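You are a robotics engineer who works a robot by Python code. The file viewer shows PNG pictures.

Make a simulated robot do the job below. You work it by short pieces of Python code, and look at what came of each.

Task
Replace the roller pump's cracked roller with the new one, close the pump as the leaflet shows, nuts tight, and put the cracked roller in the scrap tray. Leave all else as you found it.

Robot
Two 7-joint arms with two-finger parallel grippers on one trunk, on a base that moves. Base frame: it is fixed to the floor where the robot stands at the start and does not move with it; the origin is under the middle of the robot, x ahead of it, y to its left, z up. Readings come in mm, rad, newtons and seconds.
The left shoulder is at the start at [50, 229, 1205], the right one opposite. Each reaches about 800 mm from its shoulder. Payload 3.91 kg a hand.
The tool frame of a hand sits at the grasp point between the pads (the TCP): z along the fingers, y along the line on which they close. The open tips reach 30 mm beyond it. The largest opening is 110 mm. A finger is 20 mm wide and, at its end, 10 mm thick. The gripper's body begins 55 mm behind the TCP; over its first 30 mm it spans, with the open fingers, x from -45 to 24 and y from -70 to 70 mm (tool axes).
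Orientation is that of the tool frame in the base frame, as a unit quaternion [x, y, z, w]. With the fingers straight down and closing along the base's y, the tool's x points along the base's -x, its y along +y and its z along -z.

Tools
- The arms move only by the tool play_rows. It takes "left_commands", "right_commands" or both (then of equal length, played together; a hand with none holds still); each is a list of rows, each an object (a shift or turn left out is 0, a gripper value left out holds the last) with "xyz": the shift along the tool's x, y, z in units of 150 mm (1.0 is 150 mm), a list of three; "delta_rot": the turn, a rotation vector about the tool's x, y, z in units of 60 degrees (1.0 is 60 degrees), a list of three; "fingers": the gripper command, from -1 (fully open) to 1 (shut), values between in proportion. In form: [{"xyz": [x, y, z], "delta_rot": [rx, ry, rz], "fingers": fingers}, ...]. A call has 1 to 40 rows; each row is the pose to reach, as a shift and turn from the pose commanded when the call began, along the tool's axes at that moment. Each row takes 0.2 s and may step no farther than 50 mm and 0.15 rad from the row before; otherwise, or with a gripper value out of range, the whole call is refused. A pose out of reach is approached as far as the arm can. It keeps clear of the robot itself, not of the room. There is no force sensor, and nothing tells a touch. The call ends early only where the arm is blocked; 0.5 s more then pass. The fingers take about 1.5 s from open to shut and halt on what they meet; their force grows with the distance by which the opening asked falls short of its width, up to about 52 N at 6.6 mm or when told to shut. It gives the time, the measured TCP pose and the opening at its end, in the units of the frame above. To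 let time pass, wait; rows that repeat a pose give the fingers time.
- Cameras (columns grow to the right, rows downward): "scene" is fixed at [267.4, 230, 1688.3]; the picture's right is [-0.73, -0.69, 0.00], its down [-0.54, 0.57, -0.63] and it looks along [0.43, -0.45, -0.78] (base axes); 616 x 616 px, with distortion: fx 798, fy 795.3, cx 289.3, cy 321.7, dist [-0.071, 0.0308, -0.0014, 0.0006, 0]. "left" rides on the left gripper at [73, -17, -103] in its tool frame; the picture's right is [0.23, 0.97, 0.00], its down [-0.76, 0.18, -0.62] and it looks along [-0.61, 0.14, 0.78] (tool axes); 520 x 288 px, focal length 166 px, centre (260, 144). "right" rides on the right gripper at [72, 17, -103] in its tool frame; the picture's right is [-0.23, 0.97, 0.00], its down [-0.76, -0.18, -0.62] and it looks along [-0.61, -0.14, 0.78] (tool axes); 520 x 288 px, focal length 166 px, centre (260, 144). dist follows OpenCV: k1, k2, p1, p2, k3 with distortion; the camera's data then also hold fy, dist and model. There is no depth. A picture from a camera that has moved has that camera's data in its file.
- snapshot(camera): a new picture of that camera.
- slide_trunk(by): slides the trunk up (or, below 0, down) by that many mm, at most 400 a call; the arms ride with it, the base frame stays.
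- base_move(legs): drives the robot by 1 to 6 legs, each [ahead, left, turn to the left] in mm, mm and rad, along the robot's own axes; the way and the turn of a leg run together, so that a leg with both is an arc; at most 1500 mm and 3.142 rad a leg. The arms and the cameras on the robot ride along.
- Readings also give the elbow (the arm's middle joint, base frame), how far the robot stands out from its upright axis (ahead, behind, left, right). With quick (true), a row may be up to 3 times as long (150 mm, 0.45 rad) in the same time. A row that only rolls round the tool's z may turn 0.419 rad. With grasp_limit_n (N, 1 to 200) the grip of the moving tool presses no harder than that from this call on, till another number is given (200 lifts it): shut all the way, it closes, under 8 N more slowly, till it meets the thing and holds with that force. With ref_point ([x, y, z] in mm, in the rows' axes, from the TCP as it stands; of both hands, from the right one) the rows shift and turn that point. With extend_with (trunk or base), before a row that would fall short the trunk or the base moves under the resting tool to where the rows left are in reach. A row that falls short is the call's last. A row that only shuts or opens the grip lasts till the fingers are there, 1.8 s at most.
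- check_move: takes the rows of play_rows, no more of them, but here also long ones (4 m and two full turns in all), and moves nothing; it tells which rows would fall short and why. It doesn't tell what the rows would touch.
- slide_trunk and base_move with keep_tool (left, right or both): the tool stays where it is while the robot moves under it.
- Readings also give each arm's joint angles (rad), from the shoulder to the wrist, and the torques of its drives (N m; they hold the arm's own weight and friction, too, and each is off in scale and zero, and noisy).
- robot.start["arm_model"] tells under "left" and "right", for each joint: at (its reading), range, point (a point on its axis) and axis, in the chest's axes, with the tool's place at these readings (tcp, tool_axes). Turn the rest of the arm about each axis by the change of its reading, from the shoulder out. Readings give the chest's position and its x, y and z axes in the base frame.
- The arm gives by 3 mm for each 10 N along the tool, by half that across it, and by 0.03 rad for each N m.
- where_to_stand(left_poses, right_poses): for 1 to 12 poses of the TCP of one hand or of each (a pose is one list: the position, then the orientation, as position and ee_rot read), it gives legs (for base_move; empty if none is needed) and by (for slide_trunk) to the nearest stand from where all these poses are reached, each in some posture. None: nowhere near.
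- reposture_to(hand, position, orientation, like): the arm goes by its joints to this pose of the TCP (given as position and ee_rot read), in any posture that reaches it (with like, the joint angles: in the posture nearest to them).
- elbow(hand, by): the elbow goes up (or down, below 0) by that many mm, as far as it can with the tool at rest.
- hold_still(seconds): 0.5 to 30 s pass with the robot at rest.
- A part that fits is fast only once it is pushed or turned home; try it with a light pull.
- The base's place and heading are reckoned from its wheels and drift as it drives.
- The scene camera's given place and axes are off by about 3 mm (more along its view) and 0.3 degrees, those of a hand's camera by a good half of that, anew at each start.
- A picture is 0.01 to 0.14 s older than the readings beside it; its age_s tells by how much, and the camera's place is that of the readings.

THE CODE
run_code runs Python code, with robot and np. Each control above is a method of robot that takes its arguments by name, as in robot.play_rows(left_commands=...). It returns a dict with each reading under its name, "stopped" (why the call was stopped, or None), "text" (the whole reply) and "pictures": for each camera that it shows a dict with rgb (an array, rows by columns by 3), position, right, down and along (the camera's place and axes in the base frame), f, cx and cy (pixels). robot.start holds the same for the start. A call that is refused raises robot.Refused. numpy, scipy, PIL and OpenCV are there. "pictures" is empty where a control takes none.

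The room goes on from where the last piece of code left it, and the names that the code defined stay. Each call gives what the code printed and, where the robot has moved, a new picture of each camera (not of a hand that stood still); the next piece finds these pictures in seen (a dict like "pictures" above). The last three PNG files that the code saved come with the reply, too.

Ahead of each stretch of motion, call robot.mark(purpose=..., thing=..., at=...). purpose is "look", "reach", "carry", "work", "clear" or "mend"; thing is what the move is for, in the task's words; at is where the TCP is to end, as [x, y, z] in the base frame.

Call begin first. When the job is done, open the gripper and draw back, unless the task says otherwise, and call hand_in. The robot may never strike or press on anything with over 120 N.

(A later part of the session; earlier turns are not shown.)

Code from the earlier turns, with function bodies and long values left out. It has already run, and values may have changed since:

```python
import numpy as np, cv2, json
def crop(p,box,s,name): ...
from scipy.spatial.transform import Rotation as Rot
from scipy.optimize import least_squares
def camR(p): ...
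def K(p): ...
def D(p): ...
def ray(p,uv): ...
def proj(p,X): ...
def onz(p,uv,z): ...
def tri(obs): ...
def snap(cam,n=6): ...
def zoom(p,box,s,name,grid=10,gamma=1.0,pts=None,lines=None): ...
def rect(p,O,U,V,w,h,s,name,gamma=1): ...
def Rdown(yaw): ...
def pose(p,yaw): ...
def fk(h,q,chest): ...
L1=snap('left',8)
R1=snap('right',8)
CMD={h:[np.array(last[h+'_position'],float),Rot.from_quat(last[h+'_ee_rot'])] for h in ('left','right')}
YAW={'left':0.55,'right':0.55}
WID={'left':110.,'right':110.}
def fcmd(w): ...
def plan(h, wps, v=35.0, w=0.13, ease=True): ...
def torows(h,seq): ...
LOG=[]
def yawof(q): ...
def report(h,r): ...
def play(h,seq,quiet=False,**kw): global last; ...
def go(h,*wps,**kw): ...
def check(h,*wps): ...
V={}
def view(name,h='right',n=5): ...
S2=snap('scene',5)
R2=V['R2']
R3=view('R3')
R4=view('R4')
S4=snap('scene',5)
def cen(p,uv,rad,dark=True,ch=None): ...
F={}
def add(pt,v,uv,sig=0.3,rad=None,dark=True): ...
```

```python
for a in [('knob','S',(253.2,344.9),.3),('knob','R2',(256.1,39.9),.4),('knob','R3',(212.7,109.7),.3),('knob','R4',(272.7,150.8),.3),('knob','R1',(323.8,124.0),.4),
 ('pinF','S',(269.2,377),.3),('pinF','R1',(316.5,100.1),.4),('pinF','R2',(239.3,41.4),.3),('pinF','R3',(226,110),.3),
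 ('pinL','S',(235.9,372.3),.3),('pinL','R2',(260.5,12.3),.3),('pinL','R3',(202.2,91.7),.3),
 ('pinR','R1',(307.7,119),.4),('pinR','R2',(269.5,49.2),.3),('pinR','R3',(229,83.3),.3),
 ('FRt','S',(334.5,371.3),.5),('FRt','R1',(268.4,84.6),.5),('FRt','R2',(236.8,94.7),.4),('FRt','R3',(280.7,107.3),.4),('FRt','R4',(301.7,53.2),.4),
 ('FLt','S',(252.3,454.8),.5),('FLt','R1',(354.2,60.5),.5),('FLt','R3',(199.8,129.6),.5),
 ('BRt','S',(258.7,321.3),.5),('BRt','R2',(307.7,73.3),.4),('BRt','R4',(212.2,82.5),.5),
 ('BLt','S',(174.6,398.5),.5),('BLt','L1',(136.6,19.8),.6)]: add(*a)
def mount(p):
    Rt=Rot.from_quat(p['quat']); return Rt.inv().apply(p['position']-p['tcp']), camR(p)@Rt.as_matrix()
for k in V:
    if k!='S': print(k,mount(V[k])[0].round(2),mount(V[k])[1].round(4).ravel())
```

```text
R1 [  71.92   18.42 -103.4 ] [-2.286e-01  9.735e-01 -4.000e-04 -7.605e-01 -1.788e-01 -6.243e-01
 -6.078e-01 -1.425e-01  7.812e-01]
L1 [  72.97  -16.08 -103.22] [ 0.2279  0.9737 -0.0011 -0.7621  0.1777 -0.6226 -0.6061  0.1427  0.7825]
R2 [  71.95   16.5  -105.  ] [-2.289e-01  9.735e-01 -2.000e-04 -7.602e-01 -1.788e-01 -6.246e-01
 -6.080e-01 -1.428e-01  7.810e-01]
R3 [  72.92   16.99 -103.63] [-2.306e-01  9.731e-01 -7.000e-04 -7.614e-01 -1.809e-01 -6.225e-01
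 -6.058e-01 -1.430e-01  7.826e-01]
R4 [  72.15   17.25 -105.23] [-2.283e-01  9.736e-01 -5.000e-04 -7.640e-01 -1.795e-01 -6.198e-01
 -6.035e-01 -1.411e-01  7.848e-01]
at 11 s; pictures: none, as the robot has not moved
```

```python
def nomR(sg):
    r=np.array([0.2287*sg,0.9735,0]); a=np.array([-0.6065,0.1425*sg,0.7822]); a-=r*(a@r); a/=np.linalg.norm(a); return np.array([r,np.cross(a,r),a])
NOM={'right':(np.array([72.3,17.,-103.7]),nomR(-1)),'left':(np.array([72.7,-16.8,-103.4]),nomR(1))}
def meanpose(p):
    t,Rm=NOM[p['hand']]
    R1_=Rot.from_quat(p['quat']); R2_=Rot.from_matrix(camR(p).T@Rm)
    Rr=Rot.concatenate([R1_,R2_]).mean()
    return (p['tcp']+p['position']-Rr.apply(t))/2,Rr
def mkcam(p,pos,Rm,pp=(0,0)):
    q=dict(p); q['position']=pos; q['right'],q['down'],q['along']=Rm; q['cx']=p['cx']+pp[0]; q['cy']=p['cy']+pp[1]; return q
def handcam(p,tp,tR,m):
    t,Rm=NOM[p['hand']]
    return mkcam(p,tp+tR.apply(t+m[:3]),Rot.from_rotvec(m[3:6]/1000).as_matrix()@Rm@tR.as_matrix().T,(-.5,-.5))
PT={}; C={}; MNT={}; TOOL={}
def BA(verbose=True,same_z=()):
    pts=sorted({k[0] for k in F}); vs=[v for v in V if v!='S' and any(k[1]==v for k in F)]
    for q in pts:
        if q not in PT: PT[q]=tri([(C.get(v,V[v]),F[k][0]) for k in F if k[0]==q for v in [k[1]]])[0]
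    mp={v:meanpose(V[v]) for v in vs}
    byv={v:[k for k in F if k[1]==v] for v in vs+['S']}
    def unpack(x):
        cams={'S':mkcam(V['S'],V['S']['position']+x[:3],camR(V['S'])@Rot.from_rotvec(x[3:6]/1000).as_matrix())}
        m={'right':x[6:12],'left':x[12:18]}; tl={}
        for i,v in enumerate(vs):
            d=x[18+6*i:24+6*i]; tl[v]=(mp[v][0]+d[:3],Rot.from_rotvec(d[3:]/1000)*mp[v][1])
            cams[v]=handcam(V[v],*tl[v],m[V[v]['hand']])
        return cams,m,dict(zip(pts,x[18+6*len(vs):].reshape(-1,3))),tl
    def res(x):
        cams,m,P_,tl=unpack(x)
        r=[x[:3]/6,x[3:6]/8,x[6:9]/1.7,x[9:12]/3,x[12:15]/1.7,x[15:18]/3,(x[18:18+6*len(vs)].reshape(-1,6)/[.4,.4,.4,1.1,1.1,1.1]).ravel()]
        for v,ks in byv.items():
            uv=np.atleast_2d(proj(cams[v],[P_[k[0]] for k in ks]))
            r.append(((uv-np.array([F[k][0] for k in ks]))/np.array([F[k][1] for k in ks])[:,None]).ravel())
        for grp in same_z:
            z=np.array([P_[g][2] for g in grp]); r.append((z-z.mean())/0.2)
        return np.concatenate(r)
    x0=np.concatenate([np.zeros(18+6*len(vs))]+[PT[q] for q in pts])
    s=least_squares(res,x0,loss='soft_l1',f_scale=2.); cams,m,P_,tl=unpack(s.x)
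    PT.update(P_); C.update(cams); MNT.update(m); TOOL.update(tl)
    sd=np.sqrt(np.diag(np.linalg.inv(s.jac.T@s.jac)))
    print('cost',round(s.cost,1),'n',len(s.fun)-len(s.x),'scene',s.x[:6].round(1),'mR',m['right'].round(1),sd[6:12].round(1),'mL',m['left'].round(1))
    if verbose:
        for i,q in enumerate(pts): print(q,P_[q].round(1),sd[18+6*len(vs)+3*i:][:3].round(1))
        for k in F:
            e=proj(cams[k[1]],P_[k[0]])-F[k][0]
            if np.abs(e).max()>2.2*F[k][1]: print('res',k,e.round(2))
SZ=[('nutR','nutL'),('pinF','pinL','pinR'),('FRt','FLt','BRt','BLt'),('h0','h1','h2','h3','h5'),('w1','w2')]
BA(same_z=SZ)
```

```text
cost 14.7 n 96 scene [-1.2 -2.1  1.5  1.2 -0.3 -0.3] mR [ 0.6  0.4 -0.7  0.4 -1.3  1.2] [0.6 0.4 1.4 1.8 1.6 1.9] mL [-0.1  0.1  0.9  0.3 -0.5 -1.6]
BLt [708.2 -48.7 919.8] [0.9 0.9 2.1]
BRt [ 717.9 -196.4  919.8] [0.6 0.5 2.1]
FLt [590.2 -57.4 919.9] [0.6 0.8 2.1]
FRt [ 599.7 -204.2  919.7] [0.4 0.4 2.1]
h0 [ 799.2 -174.8  896.8] [0.9 0.5 2.2]
h1 [ 784.3 -192.7  896.7] [0.8 0.5 2.2]
h2 [ 784.1 -156.8  896.7] [0.8 0.5 2.2]
h3 [ 784.  -120.9  896.7] [0.9 0.5 2.2]
h5 [ 814.2 -156.8  896.7] [1.  0.5 2.2]
knob [ 653.9 -126.7  996.3] [0.3 0.4 1.8]
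new [597.7 140.5 880.8] [0.8 1.4 2.4]
nutL [650.3 -72.7 993.6] [0.4 0.6 1.8]
nutR [ 657.6 -180.4  993.6] [0.3 0.2 1.8]
pinF [ 631.7 -127.8  955.4] [0.4 0.4 1.9]
pinL [ 663.4 -106.8  955.4] [0.4 0.5 1.9]
pinR [ 666.  -144.4  955.4] [0.4 0.4 1.9]
w1 [718.2 107.8 888.3] [0.9 1.3 2.3]
w2 [777.9 111.8 888.3] [1.1 1.3 2.3]
at 11 s; pictures: none, as the robot has not moved
```

```python
def circ(c,r,n=48):
    a=np.linspace(0,2*np.pi,n); return np.array(c)+np.c_[r*np.cos(a),r*np.sin(a),0*a]
def fingers(tp,tR,w,z0=10):
    L=[]
    for s in (-1,1):
        c=[(-10,s*w/2),(10,s*w/2),(10,s*(w/2+10)),(-10,s*(w/2+10))]
        L.append(tp+tR.apply([[x,y,30] for x,y in c+c[:1]]))
        for x,y in c[:2]: L.append(tp+tR.apply([[x,y,30],[x,y,z0]]))
    return L
def cam_now(p):  # calibrated camera for a new hand view
    tp,tR=meanpose(p); return handcam(p,tp,tR,MNT[p['hand']])
def scam(p): q=dict(C['S']); q['rgb']=p['rgb']; return q
def over(c,box,s,name,L,gamma=0.8,grid=5): zoom(c,box,s,name,grid=grid,gamma=gamma,lines=[proj(c,l) for l in L])
dz=lambda z:np.array([0,0,z])
parts=[circ(PT['nutR'],12),circ(PT['nutR']-dz(12),12),circ(PT['nutL'],12),circ(PT['nutL']-dz(12),12),circ(PT['knob'],9),circ(PT['knob']-dz(18),9),circ(PT['knob']-dz(18),41)]
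over(scam(S4),(200,275,320,400),9,'a.png',parts+fingers(*TOOL['R4'],44.2))
over(C['R4'],(205,80,320,165),10,'b.png',parts+fingers(*TOOL['R4'],44.2,-20),gamma=0.6)
over(scam(S2),(240,230,345,330),9,'c.png',fingers(*TOOL['R2'],75))
```

```text
at 11 s; pictures: a.png, b.png, c.png
```

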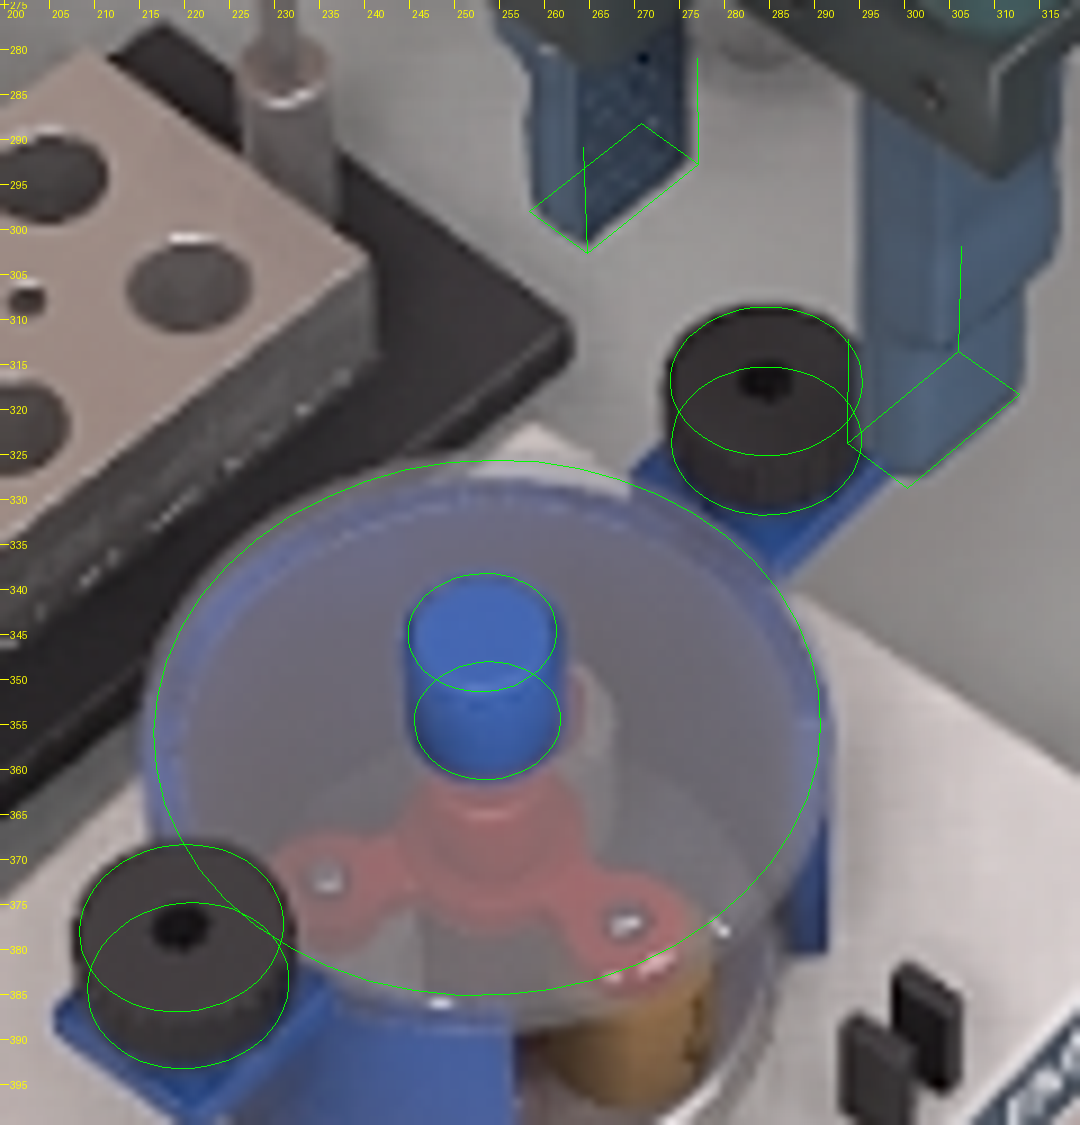

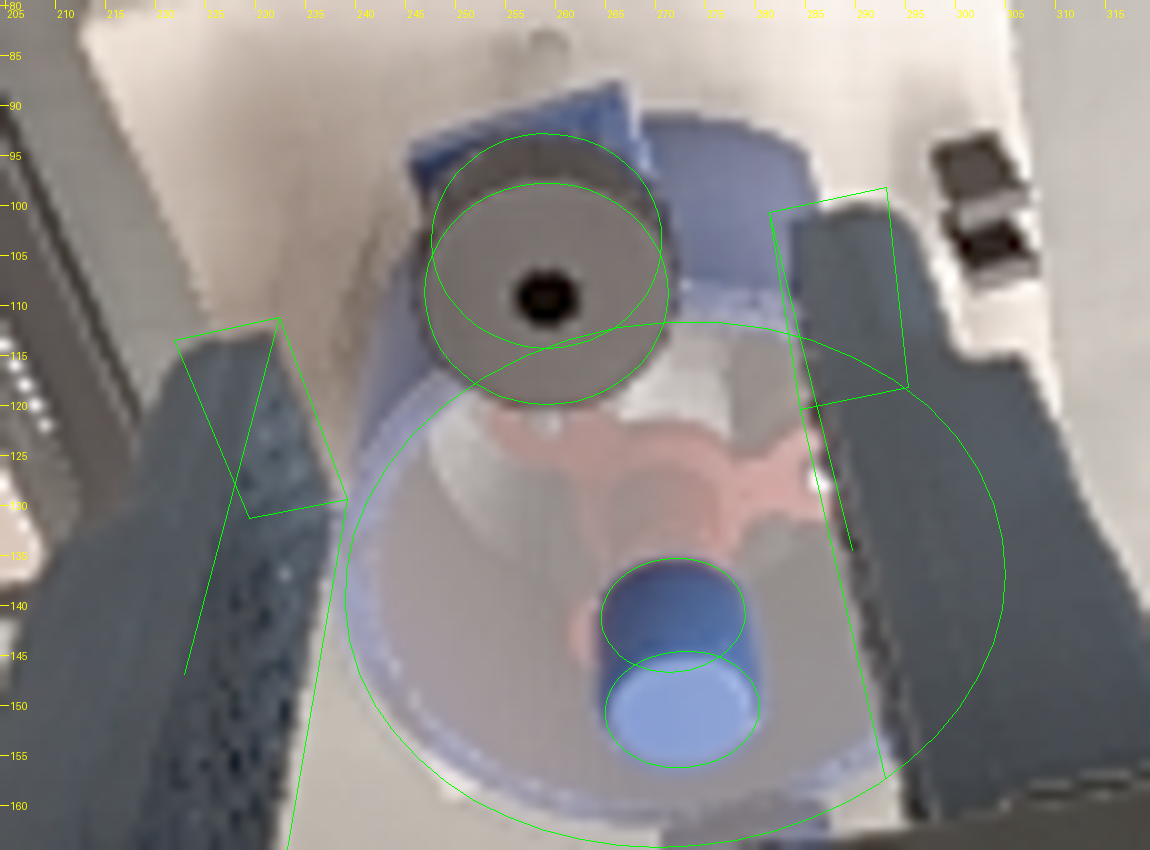

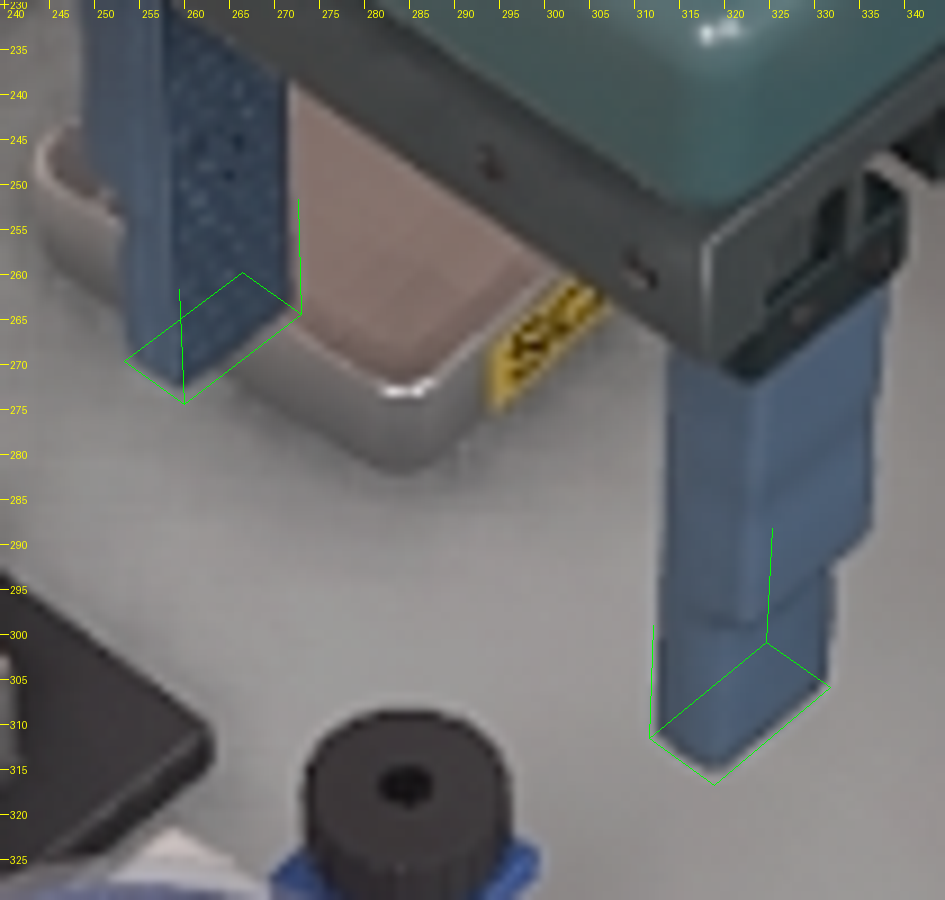

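```python
off=np.mean([TOOL[v][0]-LOG[i][1] for i,v in enumerate(['R2','R3','R4'])],0); print(off,[ (TOOL[v][0]-LOG[i][1]).round(1) for i,v in enumerate(['R2','R3','R4'])])
CMD['right'][0]=CMD['right'][0]+off
NR=np.array([657.6,-180.4,1014.5]); NL=np.array([650.3,-72.7,1014.5])
robot.mark(purpose="reach",thing="right nut",at=NR.tolist())
go('right',(NR+dz(10),-278,38),(NR,-282,36,10))
G=view('g1'); del V['g1']
over(cam_now(G),(215,85,305,160),10,'a.png',[circ(PT['nutR'],12.5)],gamma=0.6)
go('right',(None,None,0))
G=view('g1'); del V['g1']
over(cam_now(G),(215,85,305,160),10,'b.png',[circ(PT['nutR'],12.5)],gamma=0.6)
over(scam(snap('scene',4)),(250,275,320,350),10,'c.png',[circ(PT['nutR'],12.5)])
```

```text
[0.26232075 1.50056322 0.67408951] [array([-0.2,  1.8,  0.7]), array([0.5, 1. , 1. ]), array([0.5, 1.7, 0.4])]
t12.5 right pos[ 656.4 -179.2 1014.5] err[-1.2  1.2  0. ] yaw-282.0 dyaw-0.25 tilt[2. 1.] w35.7 q[1.447, 0.798, -1.452, 1.855, -1.646, 1.623, 2.845] tq[12.48, 0.18, 8.62, 0.59, -0.28, 0.02, -0.04] stop:None
t13.1 right pos[ 658.7 -181.1 1014.9] err[ 1.1 -0.7  0.4] yaw-282.0 dyaw-0.25 tilt[ 3. -0.] w24.6 q[1.447, 0.798, -1.452, 1.855, -1.648, 1.621, 2.845] tq[12.29, -0.24, 8.17, 1.69, 0.04, 0.18, -0.07] stop:None
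at 13 s; pictures: scene, right, a.png, b.png, c.png
```

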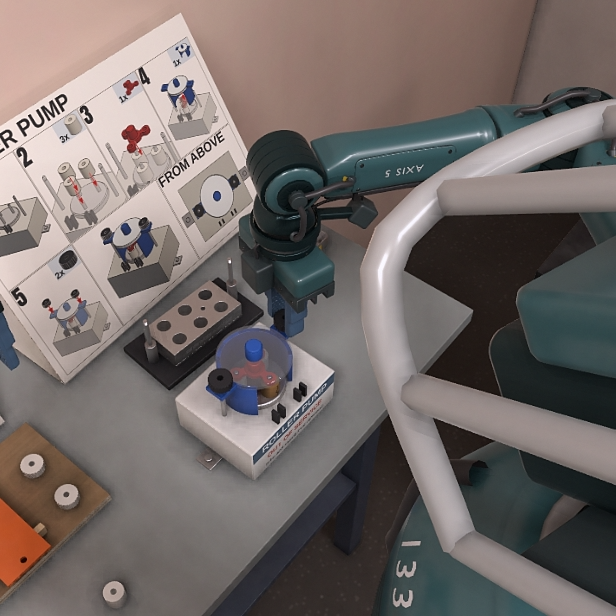

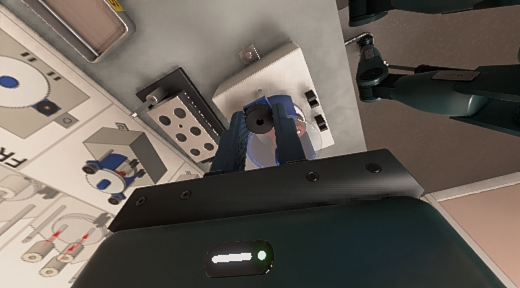

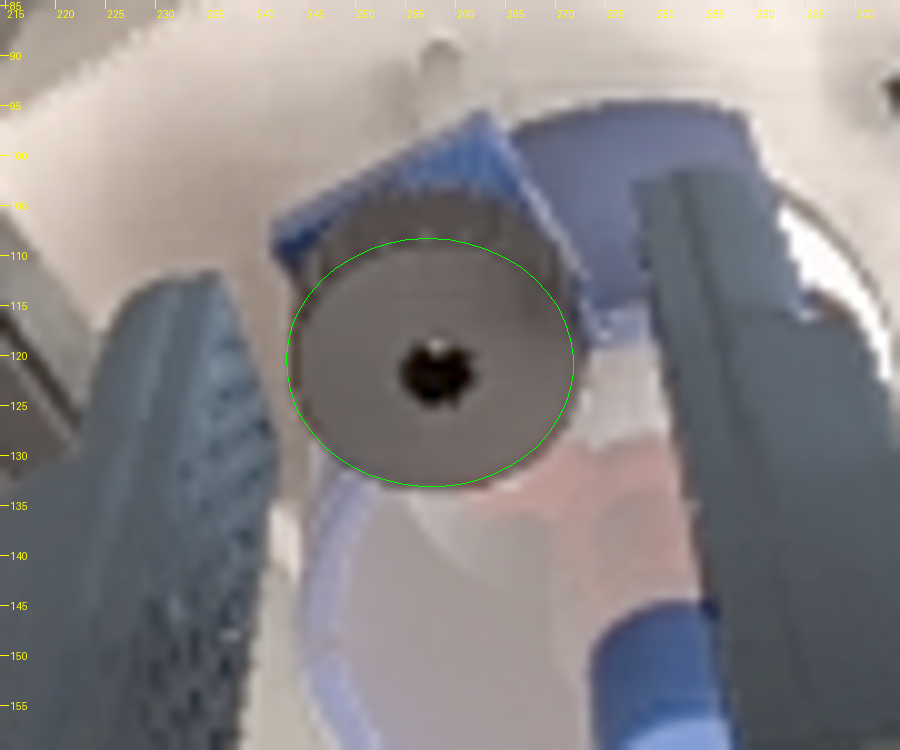

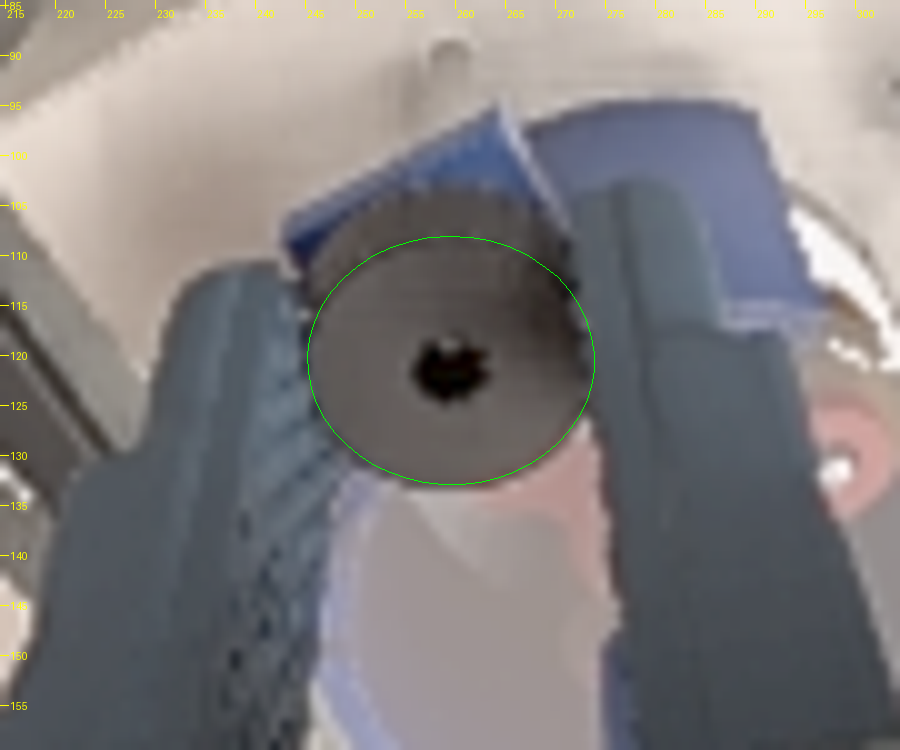

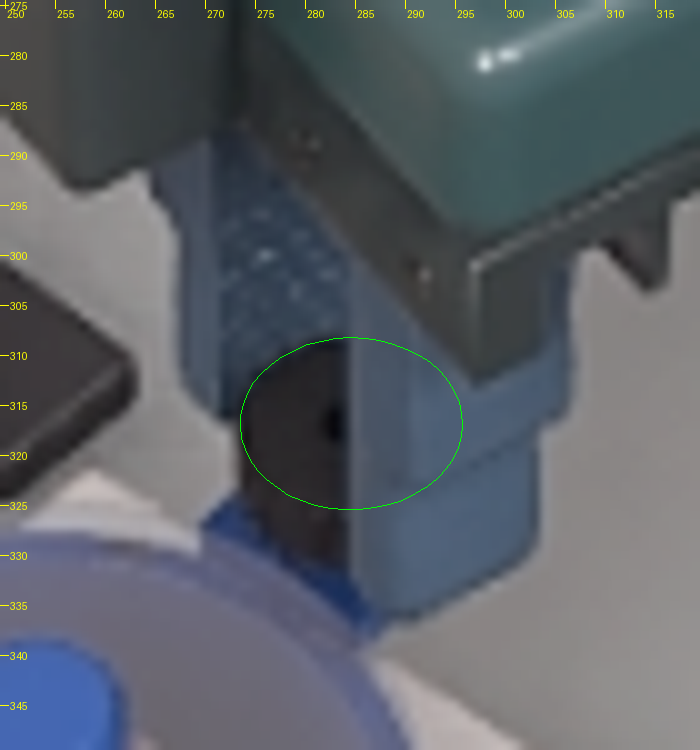

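```python
robot.mark(purpose="work",thing="right nut",at=NR.tolist())
def hole_in_tool(c,uv,ztool):
    # where a pixel's ray meets the plane z=ztool of the tool frame
    t,Rm=NOM[c['hand']]; m=MNT[c['hand']]
    cc=handcam(c,np.zeros(3),Rot.identity(),m); return onz(cc,uv,ztool)
print(cen(G,(259.5,121.5),6.5),hole_in_tool(G,cen(G,(259.5,121.5),6.5),21))
go('right',(None,-270,0,0,0.11),(None,-150,0,0,0.33))
G2=view('g'); del V['g']
u=cen(G2,(259.5,121.5),6.5); print(u,hole_in_tool(G2,u,21),meanpose(G2)[0])
over(cam_now(G2),(215,85,305,160),10,'b.png',[circ(PT['nutR'],12.5)],gamma=0.6)
over(scam(snap('scene',4)),(250,275,320,350),10,'c.png',[circ(PT['nutR'],12.5)])
```

```text
(np.float64(260.08), np.float64(120.93)) [-0.0974966   0.91627705 21.        ]
code9:14: RuntimeWarning: invalid value encountered in scalar divide
  n=max(1,int(np.ceil(max(d/vv,a/ww)-1e-9)))
Traceback (most recent call last):
  File "code18", line 8, in <module>
    go('right',(None,-270,0,0,0.11),(None,-150,0,0,0.33))
    ~~^^^^^^^^^^^^^^^^^^^^^^^^^^^^^^^^^^^^^^^^^^^^^^^^^^^
  File "code9", line 42, in go
    def go(h,*wps,**kw): return play(h,plan(h,list(wps)),**kw)
                                       ~~~~^^^^^^^^^^^^^
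  File "code9", line 14, in plan
    n=max(1,int(np.ceil(max(d/vv,a/ww)-1e-9)))
            ~~~^^^^^^^^^^^^^^^^^^^^^^^^^^^^^^
ValueError: cannot convert float NaN to integer
at 13 s; pictures: none, as the robot has not moved
```

```python
go('right',(None,-270,0,35,0.11),(None,-150,0,35,0.33))
G2=view('g'); del V['g']
u=cen(G2,(259.5,121.5),6.5); print(u,hole_in_tool(G2,u,21),meanpose(G2)[0])
over(cam_now(G2),(215,85,305,160),10,'b.png',[circ(PT['nutR'],12.5)],gamma=0.6)
over(scam(snap('scene',4)),(250,275,320,350),10,'c.png',[circ(PT['nutR'],12.5)])
```

```text
t15.3 right pos[ 657.9 -179.3 1014.4] err[ 0.3  1.1 -0.1] yaw-150.0 dyaw0.27 tilt[2. 1.] w24.7 q[1.454, 0.794, -1.471, 1.848, -1.644, 1.607, 0.532] tq[11.85, 0.63, 7.16, 0.89, -0.18, 0.41, -0.06] stop:None
(np.float64(259.32), np.float64(121.7)) [-0.70352907  0.09450131 21.        ] [ 658.12796266 -180.27546464 1013.86513821]
at 15 s; pictures: scene, right, b.png, c.png
```

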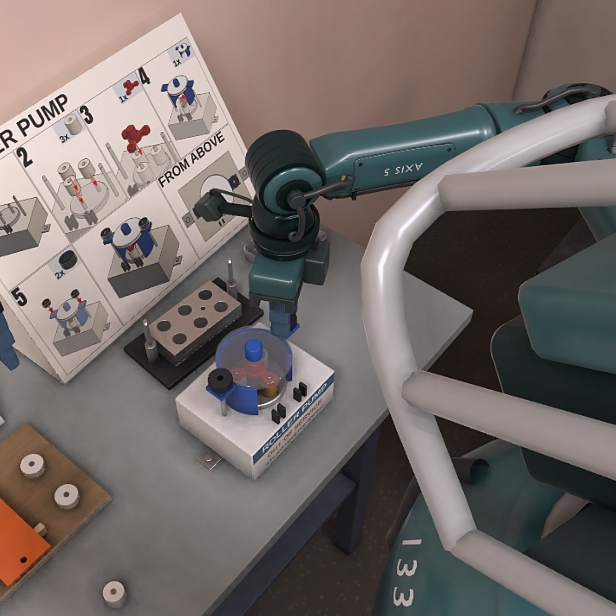

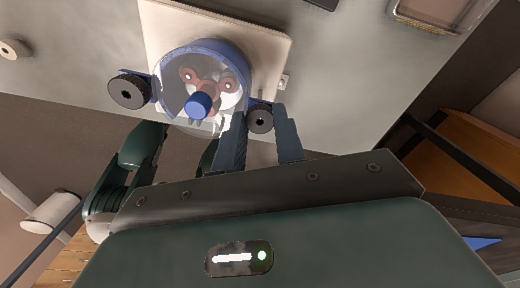

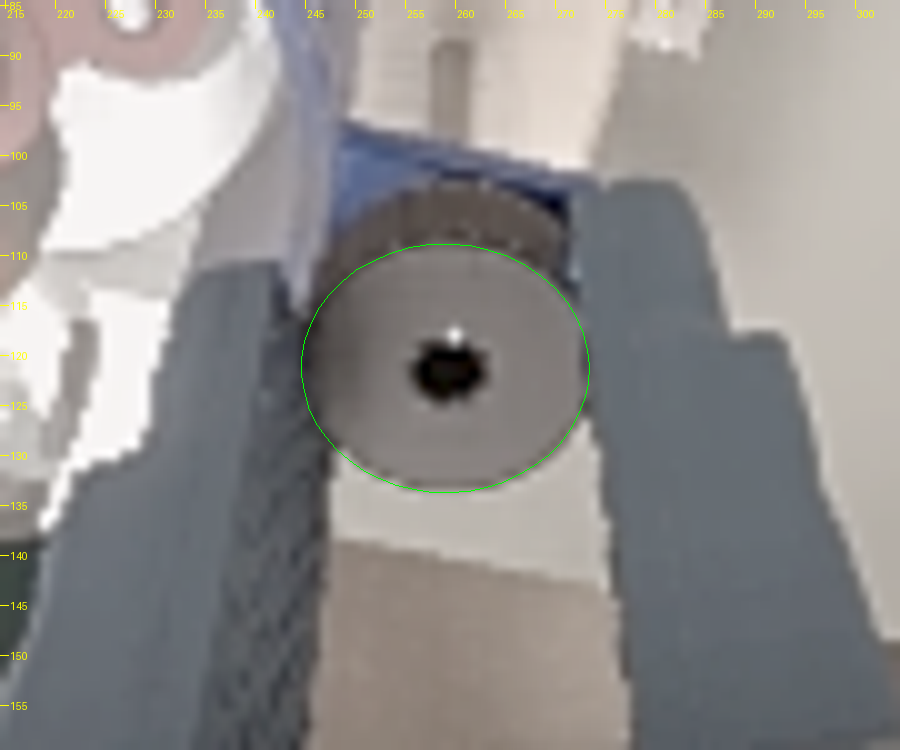

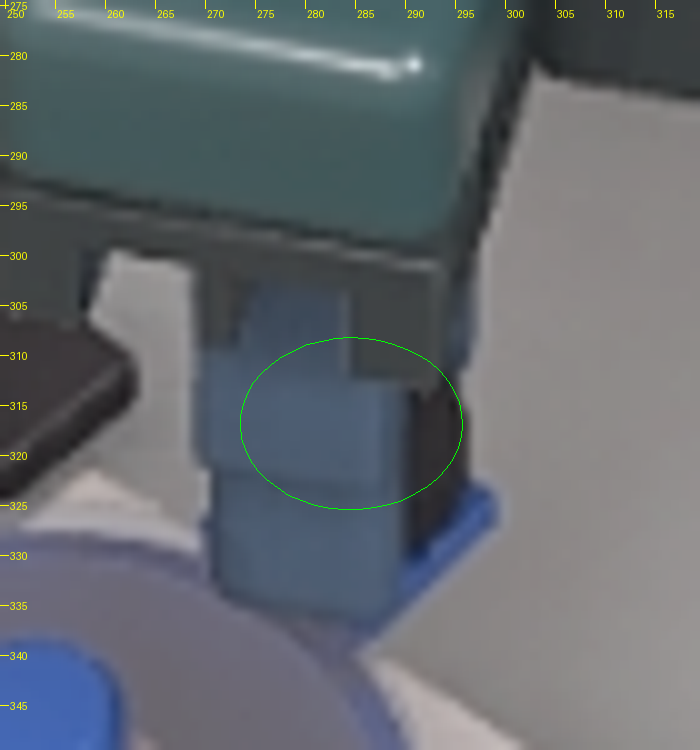

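```python
def screw(h,y1,z1,step=21.,xy=None):
    p0=CMD[h][0].copy(); y0=YAW[h]; p1=np.array([*(p0[:2] if xy is None else xy),z1]); n=int(np.ceil(abs(y1-y0)/step))
    return [(p0+(p1-p0)*i/n,y0+(y1-y0)*i/n,WID[h]) for i in range(1,n+1)]
try:
    play('right',screw('right',42,1017.5))
except robot.Refused as e:
    print('refused',e)
    go('right',(NR+dz(3),-145,0),(None,42,0,35,0.38))
def look(pt='nutR',nm=('b.png','c.png')):
    G2=view('g'); del V['g']
    print('tool',meanpose(G2)[0].round(2))
    over(cam_now(G2),(215,75,305,160),10,nm[0],[circ(PT[pt],12.5)],gamma=0.6)
    c=proj(C['S'],PT[pt]).astype(int)
    over(scam(snap('scene',4)),(c[0]-35,c[1]-40,c[0]+35,c[1]+35),10,nm[1],[circ(PT[pt],12.5),circ(PT[pt]-dz(12),12.5)],gamma=0.6)
    return G2
G3=look()
```

```text
t17.8 right pos[ 658.4 -180.6 1015.3] err[ 0.8 -0.2 -2.2] yaw42.0 dyaw0.56 tilt[-1. -3.] w24.7 q[1.524, 0.796, -1.534, 1.85, -1.6, 1.587, -2.82] tq[15.19, 0.99, 10.56, -1.07, -0.63, -0.05, -0.09] stop:None
tool [ 657.52 -180.91 1014.87]
at 18 s; pictures: scene, right, b.png, c.png
```

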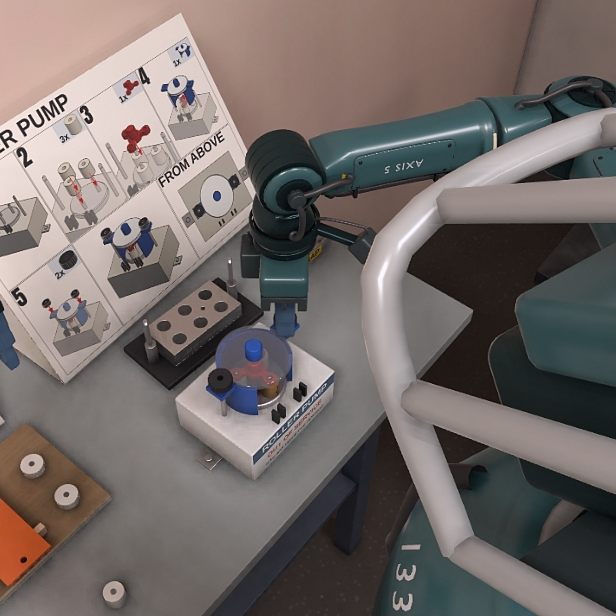

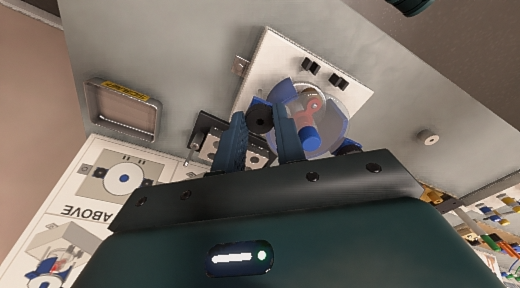

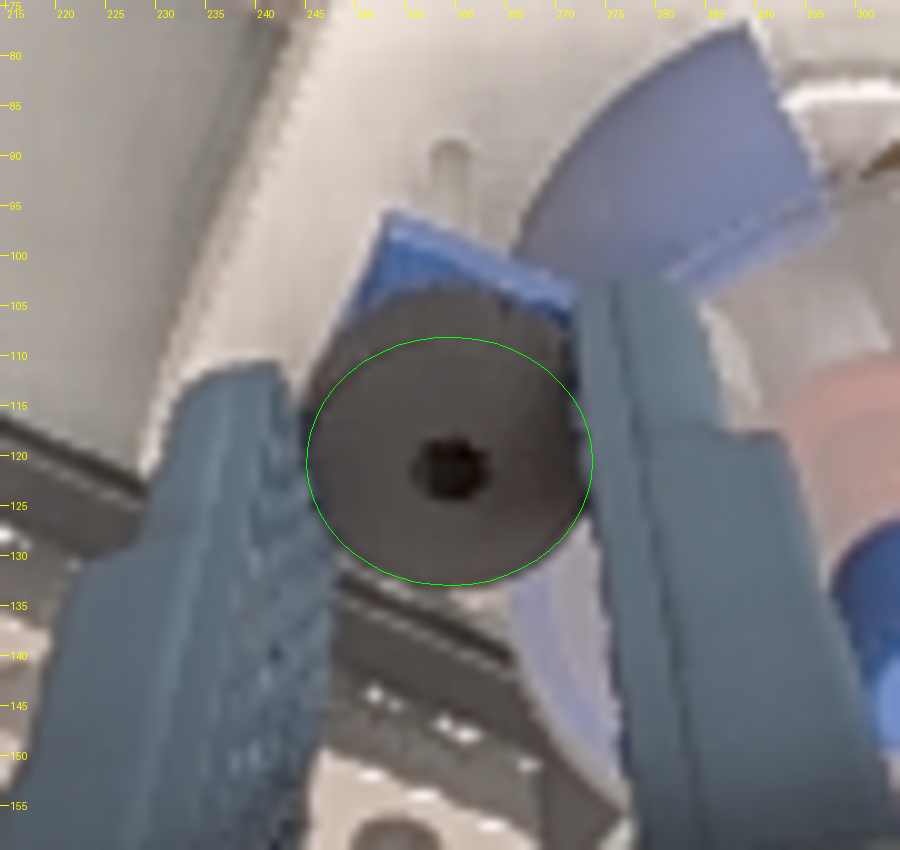

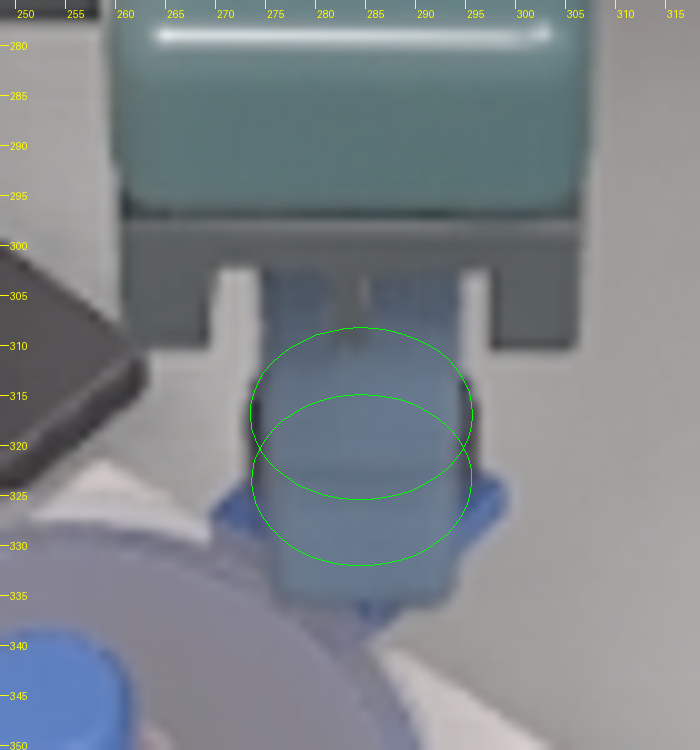

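```python
def regrip(h,y1,z,w=35):
    seq=[(CMD[h][0].copy(),YAW[h],w)]
    WID[h]=w
    seq+=screw(h,y1,z,step=22)
    return seq
play('right',regrip('right',-282,1015.3))
Sx=snap('scene',6); print('hole S',cen(Sx,(284.6,316.3),5),F['nutR','S'])
over(scam(Sx),(250,275,320,350),10,'a.png',[circ(PT['nutR'],12.5)],gamma=0.6)
go('right',(None,None,0))
play('right',screw('right',42,1018.8))
G3=look()
```

```text
t21.7 right pos[ 657.5 -180.7 1014.2] err[-0.1 -0.3 -1.1] yaw-282.0 dyaw-0.09 tilt[6. 2.] w34.5 q[1.442, 0.796, -1.445, 1.854, -1.651, 1.623, 2.843] tq[12.55, 0.25, 8.52, 0.71, -0.33, 0.01, 0.04] stop:None
hole S (np.float64(283.99), np.float64(316.49)) ((np.float64(284.63), np.float64(316.8)), 0.15)
t22.2 right pos[ 657.3 -180.4 1014.1] err[-0.3  0.  -1.2] yaw-282.0 dyaw-0.18 tilt[-3. -3.] w24.6 q[1.443, 0.791, -1.447, 1.848, -1.648, 1.63, 2.843] tq[13.66, 0.27, 8.51, 0.22, -0.48, 0.03, -0.03] stop:None
t25.9 right pos[ 659.1 -180.9 1016.1] err[ 1.5 -0.5 -2.7] yaw42.0 dyaw0.20 tilt[-3.  1.] w24.6 q[1.504, 0.798, -1.515, 1.85, -1.611, 1.592, -2.815] tq[15.12, -0.24, 10.84, -0.01, -0.43, 0.05, -0.03] stop:None
tool [ 658.5  -181.05 1015.67]
at 26 s; pictures: scene, a.png, b.png, c.png
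```

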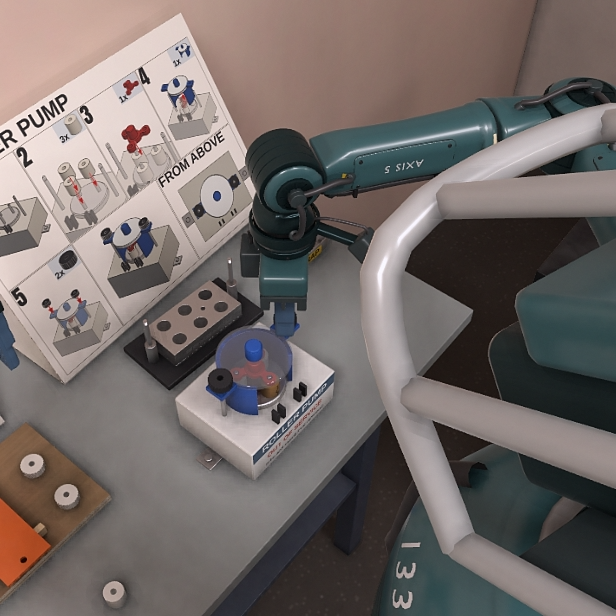

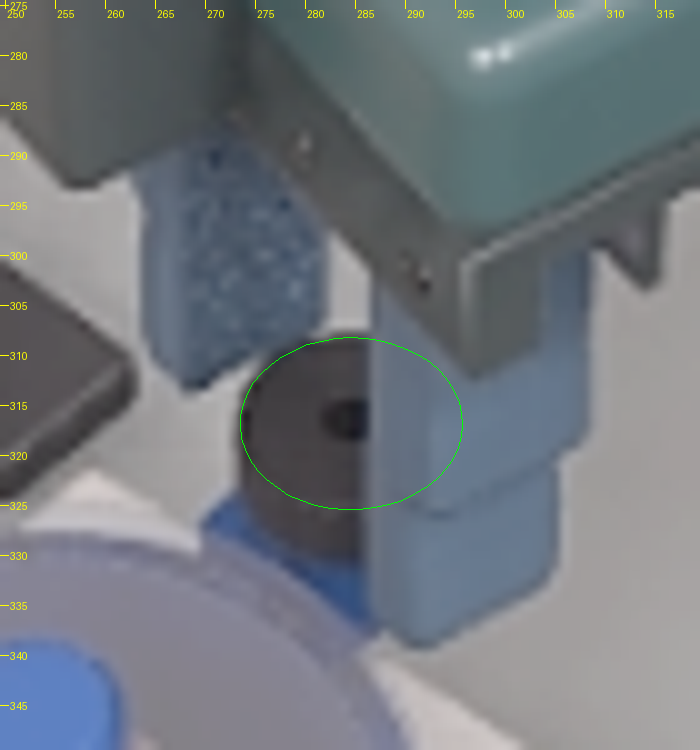

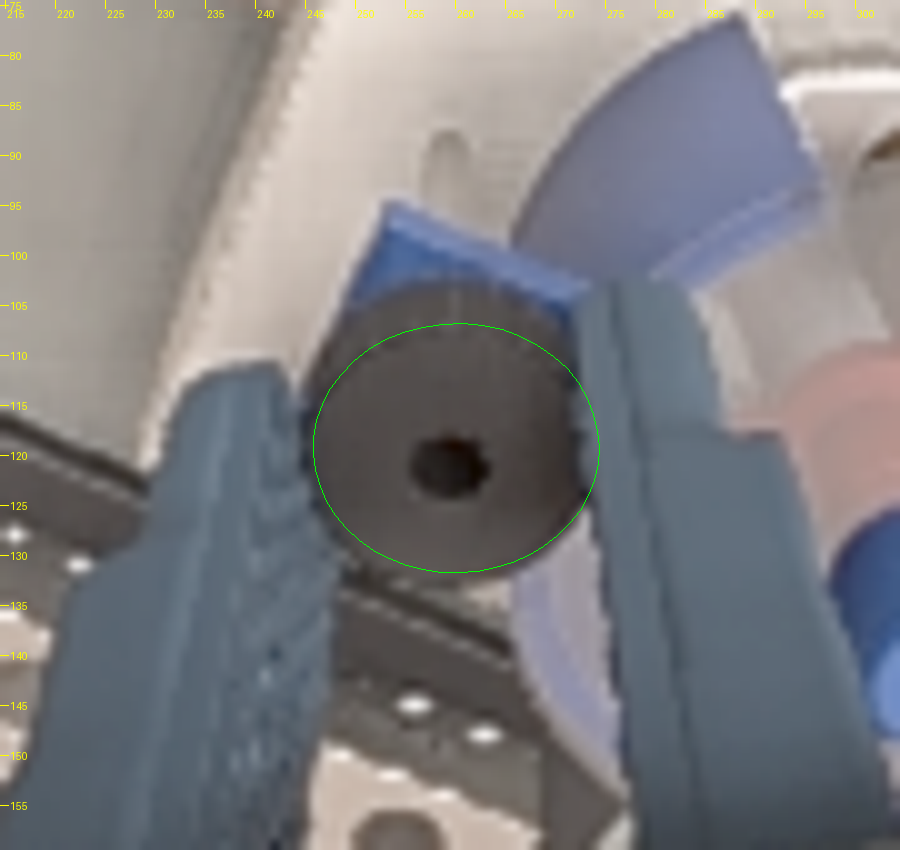

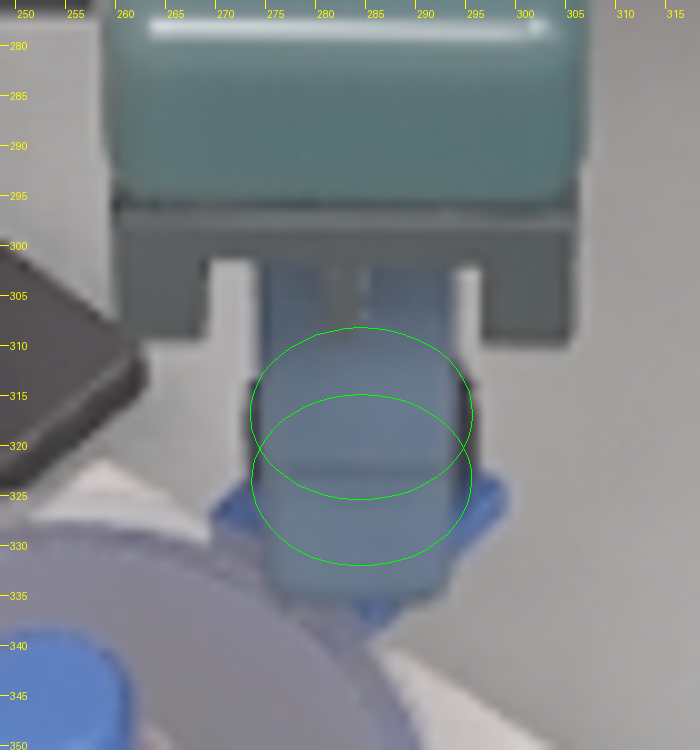

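```python
play('right',regrip('right',-282,1016.3))
Sx=snap('scene',6)
over(scam(Sx),(250,275,320,350),10,'a.png',[circ(PT['nutR'],12.5)],gamma=0.6)
go('right',(None,None,0))
play('right',screw('right',42,1019.8))
G3=look()
```

```text
t29.7 right pos[ 658.9 -181.2 1016.5] err[ 1.3 -0.8  0.2] yaw-282.0 dyaw-0.02 tilt[-1.  2.] w34.7 q[1.419, 0.794, -1.424, 1.852, -1.66, 1.634, 2.838] tq[12.14, -0.22, 8.58, 0.81, -0.27, 0.06, -0.05] stop:None
t30.5 right pos[ 659.  -181.1 1016.4] err[ 1.4 -0.7  0.1] yaw-282.0 dyaw0.07 tilt[2. 1.] w24.4 q[1.419, 0.794, -1.424, 1.852, -1.662, 1.634, 2.838] tq[12.89, 0.58, 8.49, 0.71, -0.18, 0.05, -0.08] stop:None
t34.1 right pos[ 657.3 -181.2 1016.4] err[-0.3 -0.8 -3.4] yaw42.0 dyaw0.05 tilt[0. 4.] w24.4 q[1.513, 0.801, -1.522, 1.855, -1.607, 1.587, -2.812] tq[14.92, -0.16, 10.95, -0.05, -0.43, 0.09, -0.01] stop:None
tool [ 657.42 -181.07 1016.48]
at 34 s; pictures: scene, a.png, b.png, c.png
```

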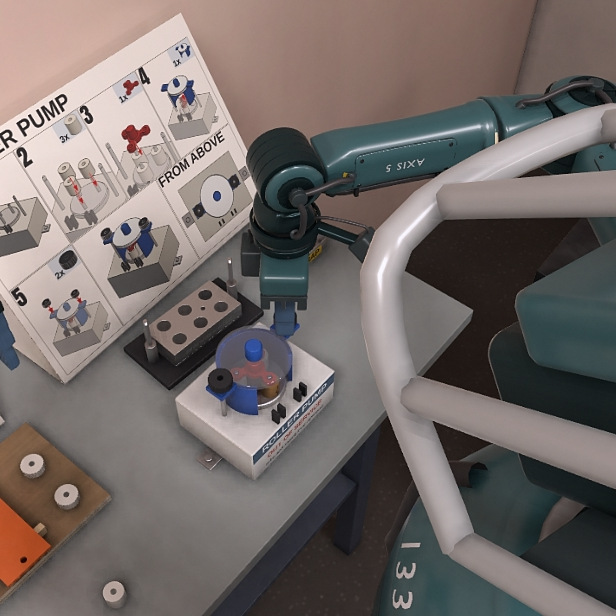

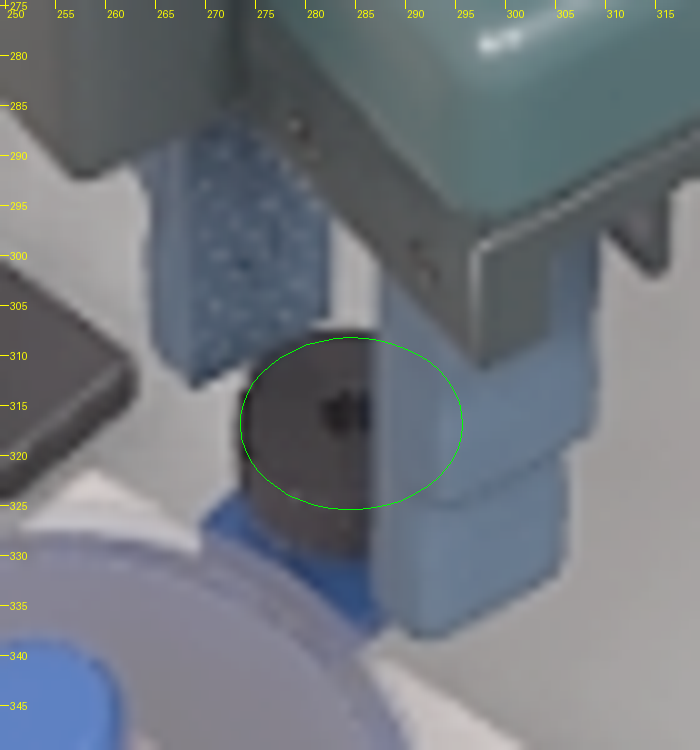

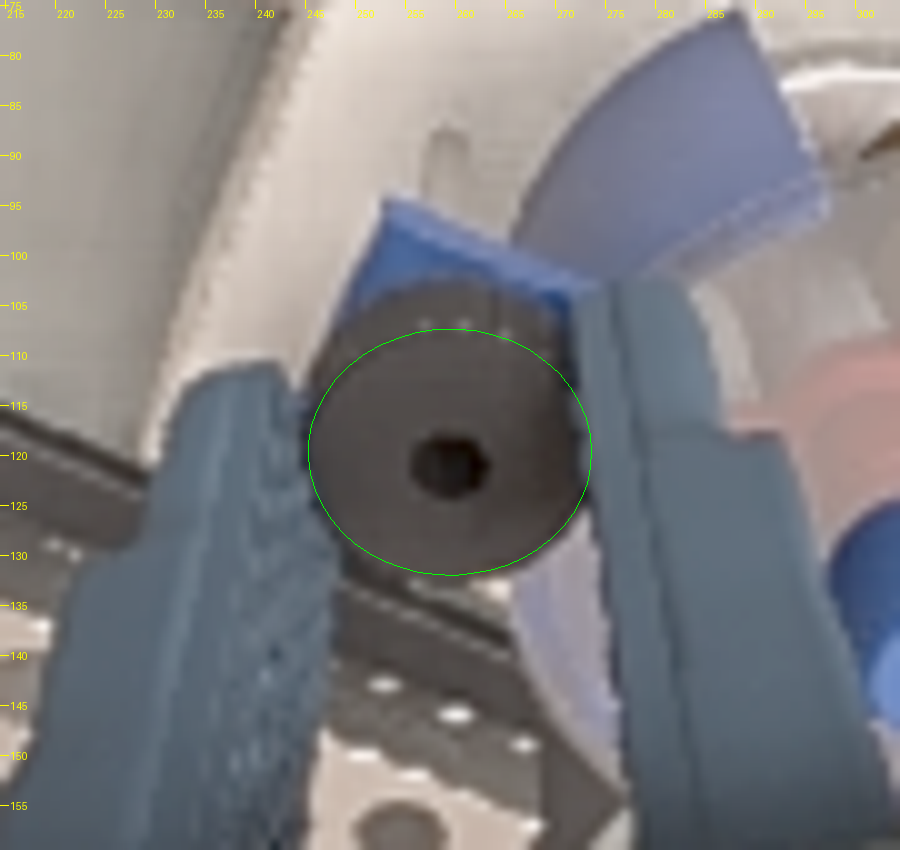

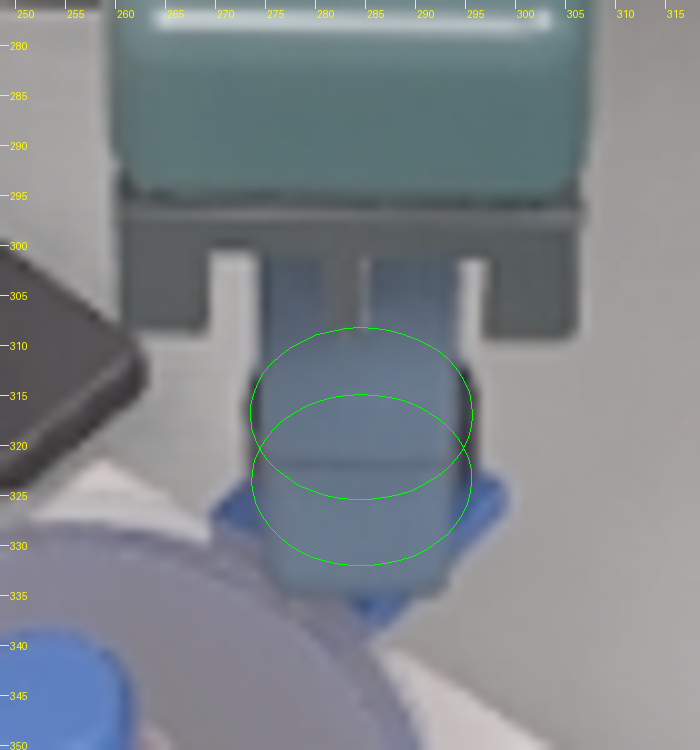

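```python
play('right',regrip('right',-282,1017.0))
Sx=snap('scene',6)
over(scam(Sx),(250,275,320,350),10,'a.png',[circ(PT['nutR'],12.5)],gamma=0.6)
go('right',(None,None,0))
play('right',screw('right',42,1020.7))
G3=look()
```

```text
t38.0 right pos[ 657.1 -181.2 1016.4] err[-0.5 -0.8 -0.6] yaw-282.0 dyaw-0.34 tilt[ 4. -2.] w34.7 q[1.464, 0.796, -1.449, 1.855, -1.634, 1.635, 2.85] tq[12.58, -0.03, 8.61, 0.33, -0.3, 0.06, -0.04] stop:None
t38.5 right pos[ 657.3 -181.2 1016.3] err[-0.3 -0.8 -0.7] yaw-282.0 dyaw0.07 tilt[ 3. -0.] w24.5 q[1.464, 0.796, -1.449, 1.855, -1.634, 1.635, 2.841] tq[13.07, 0.53, 8.62, 1.0, -0.2, 0.0, -0.08] stop:None
t42.1 right pos[ 658.  -180.1 1017.8] err[ 0.4  0.3 -2.9] yaw42.0 dyaw0.09 tilt[ 1. -2.] w24.5 q[1.471, 0.794, -1.475, 1.854, -1.632, 1.616, -2.812] tq[15.18, 0.65, 10.7, 0.28, -0.37, 0.1, -0.05] stop:None
tool [ 657.46 -180.69 1017.9 ]
at 42 s; pictures: scene, a.png, b.png, c.png
```

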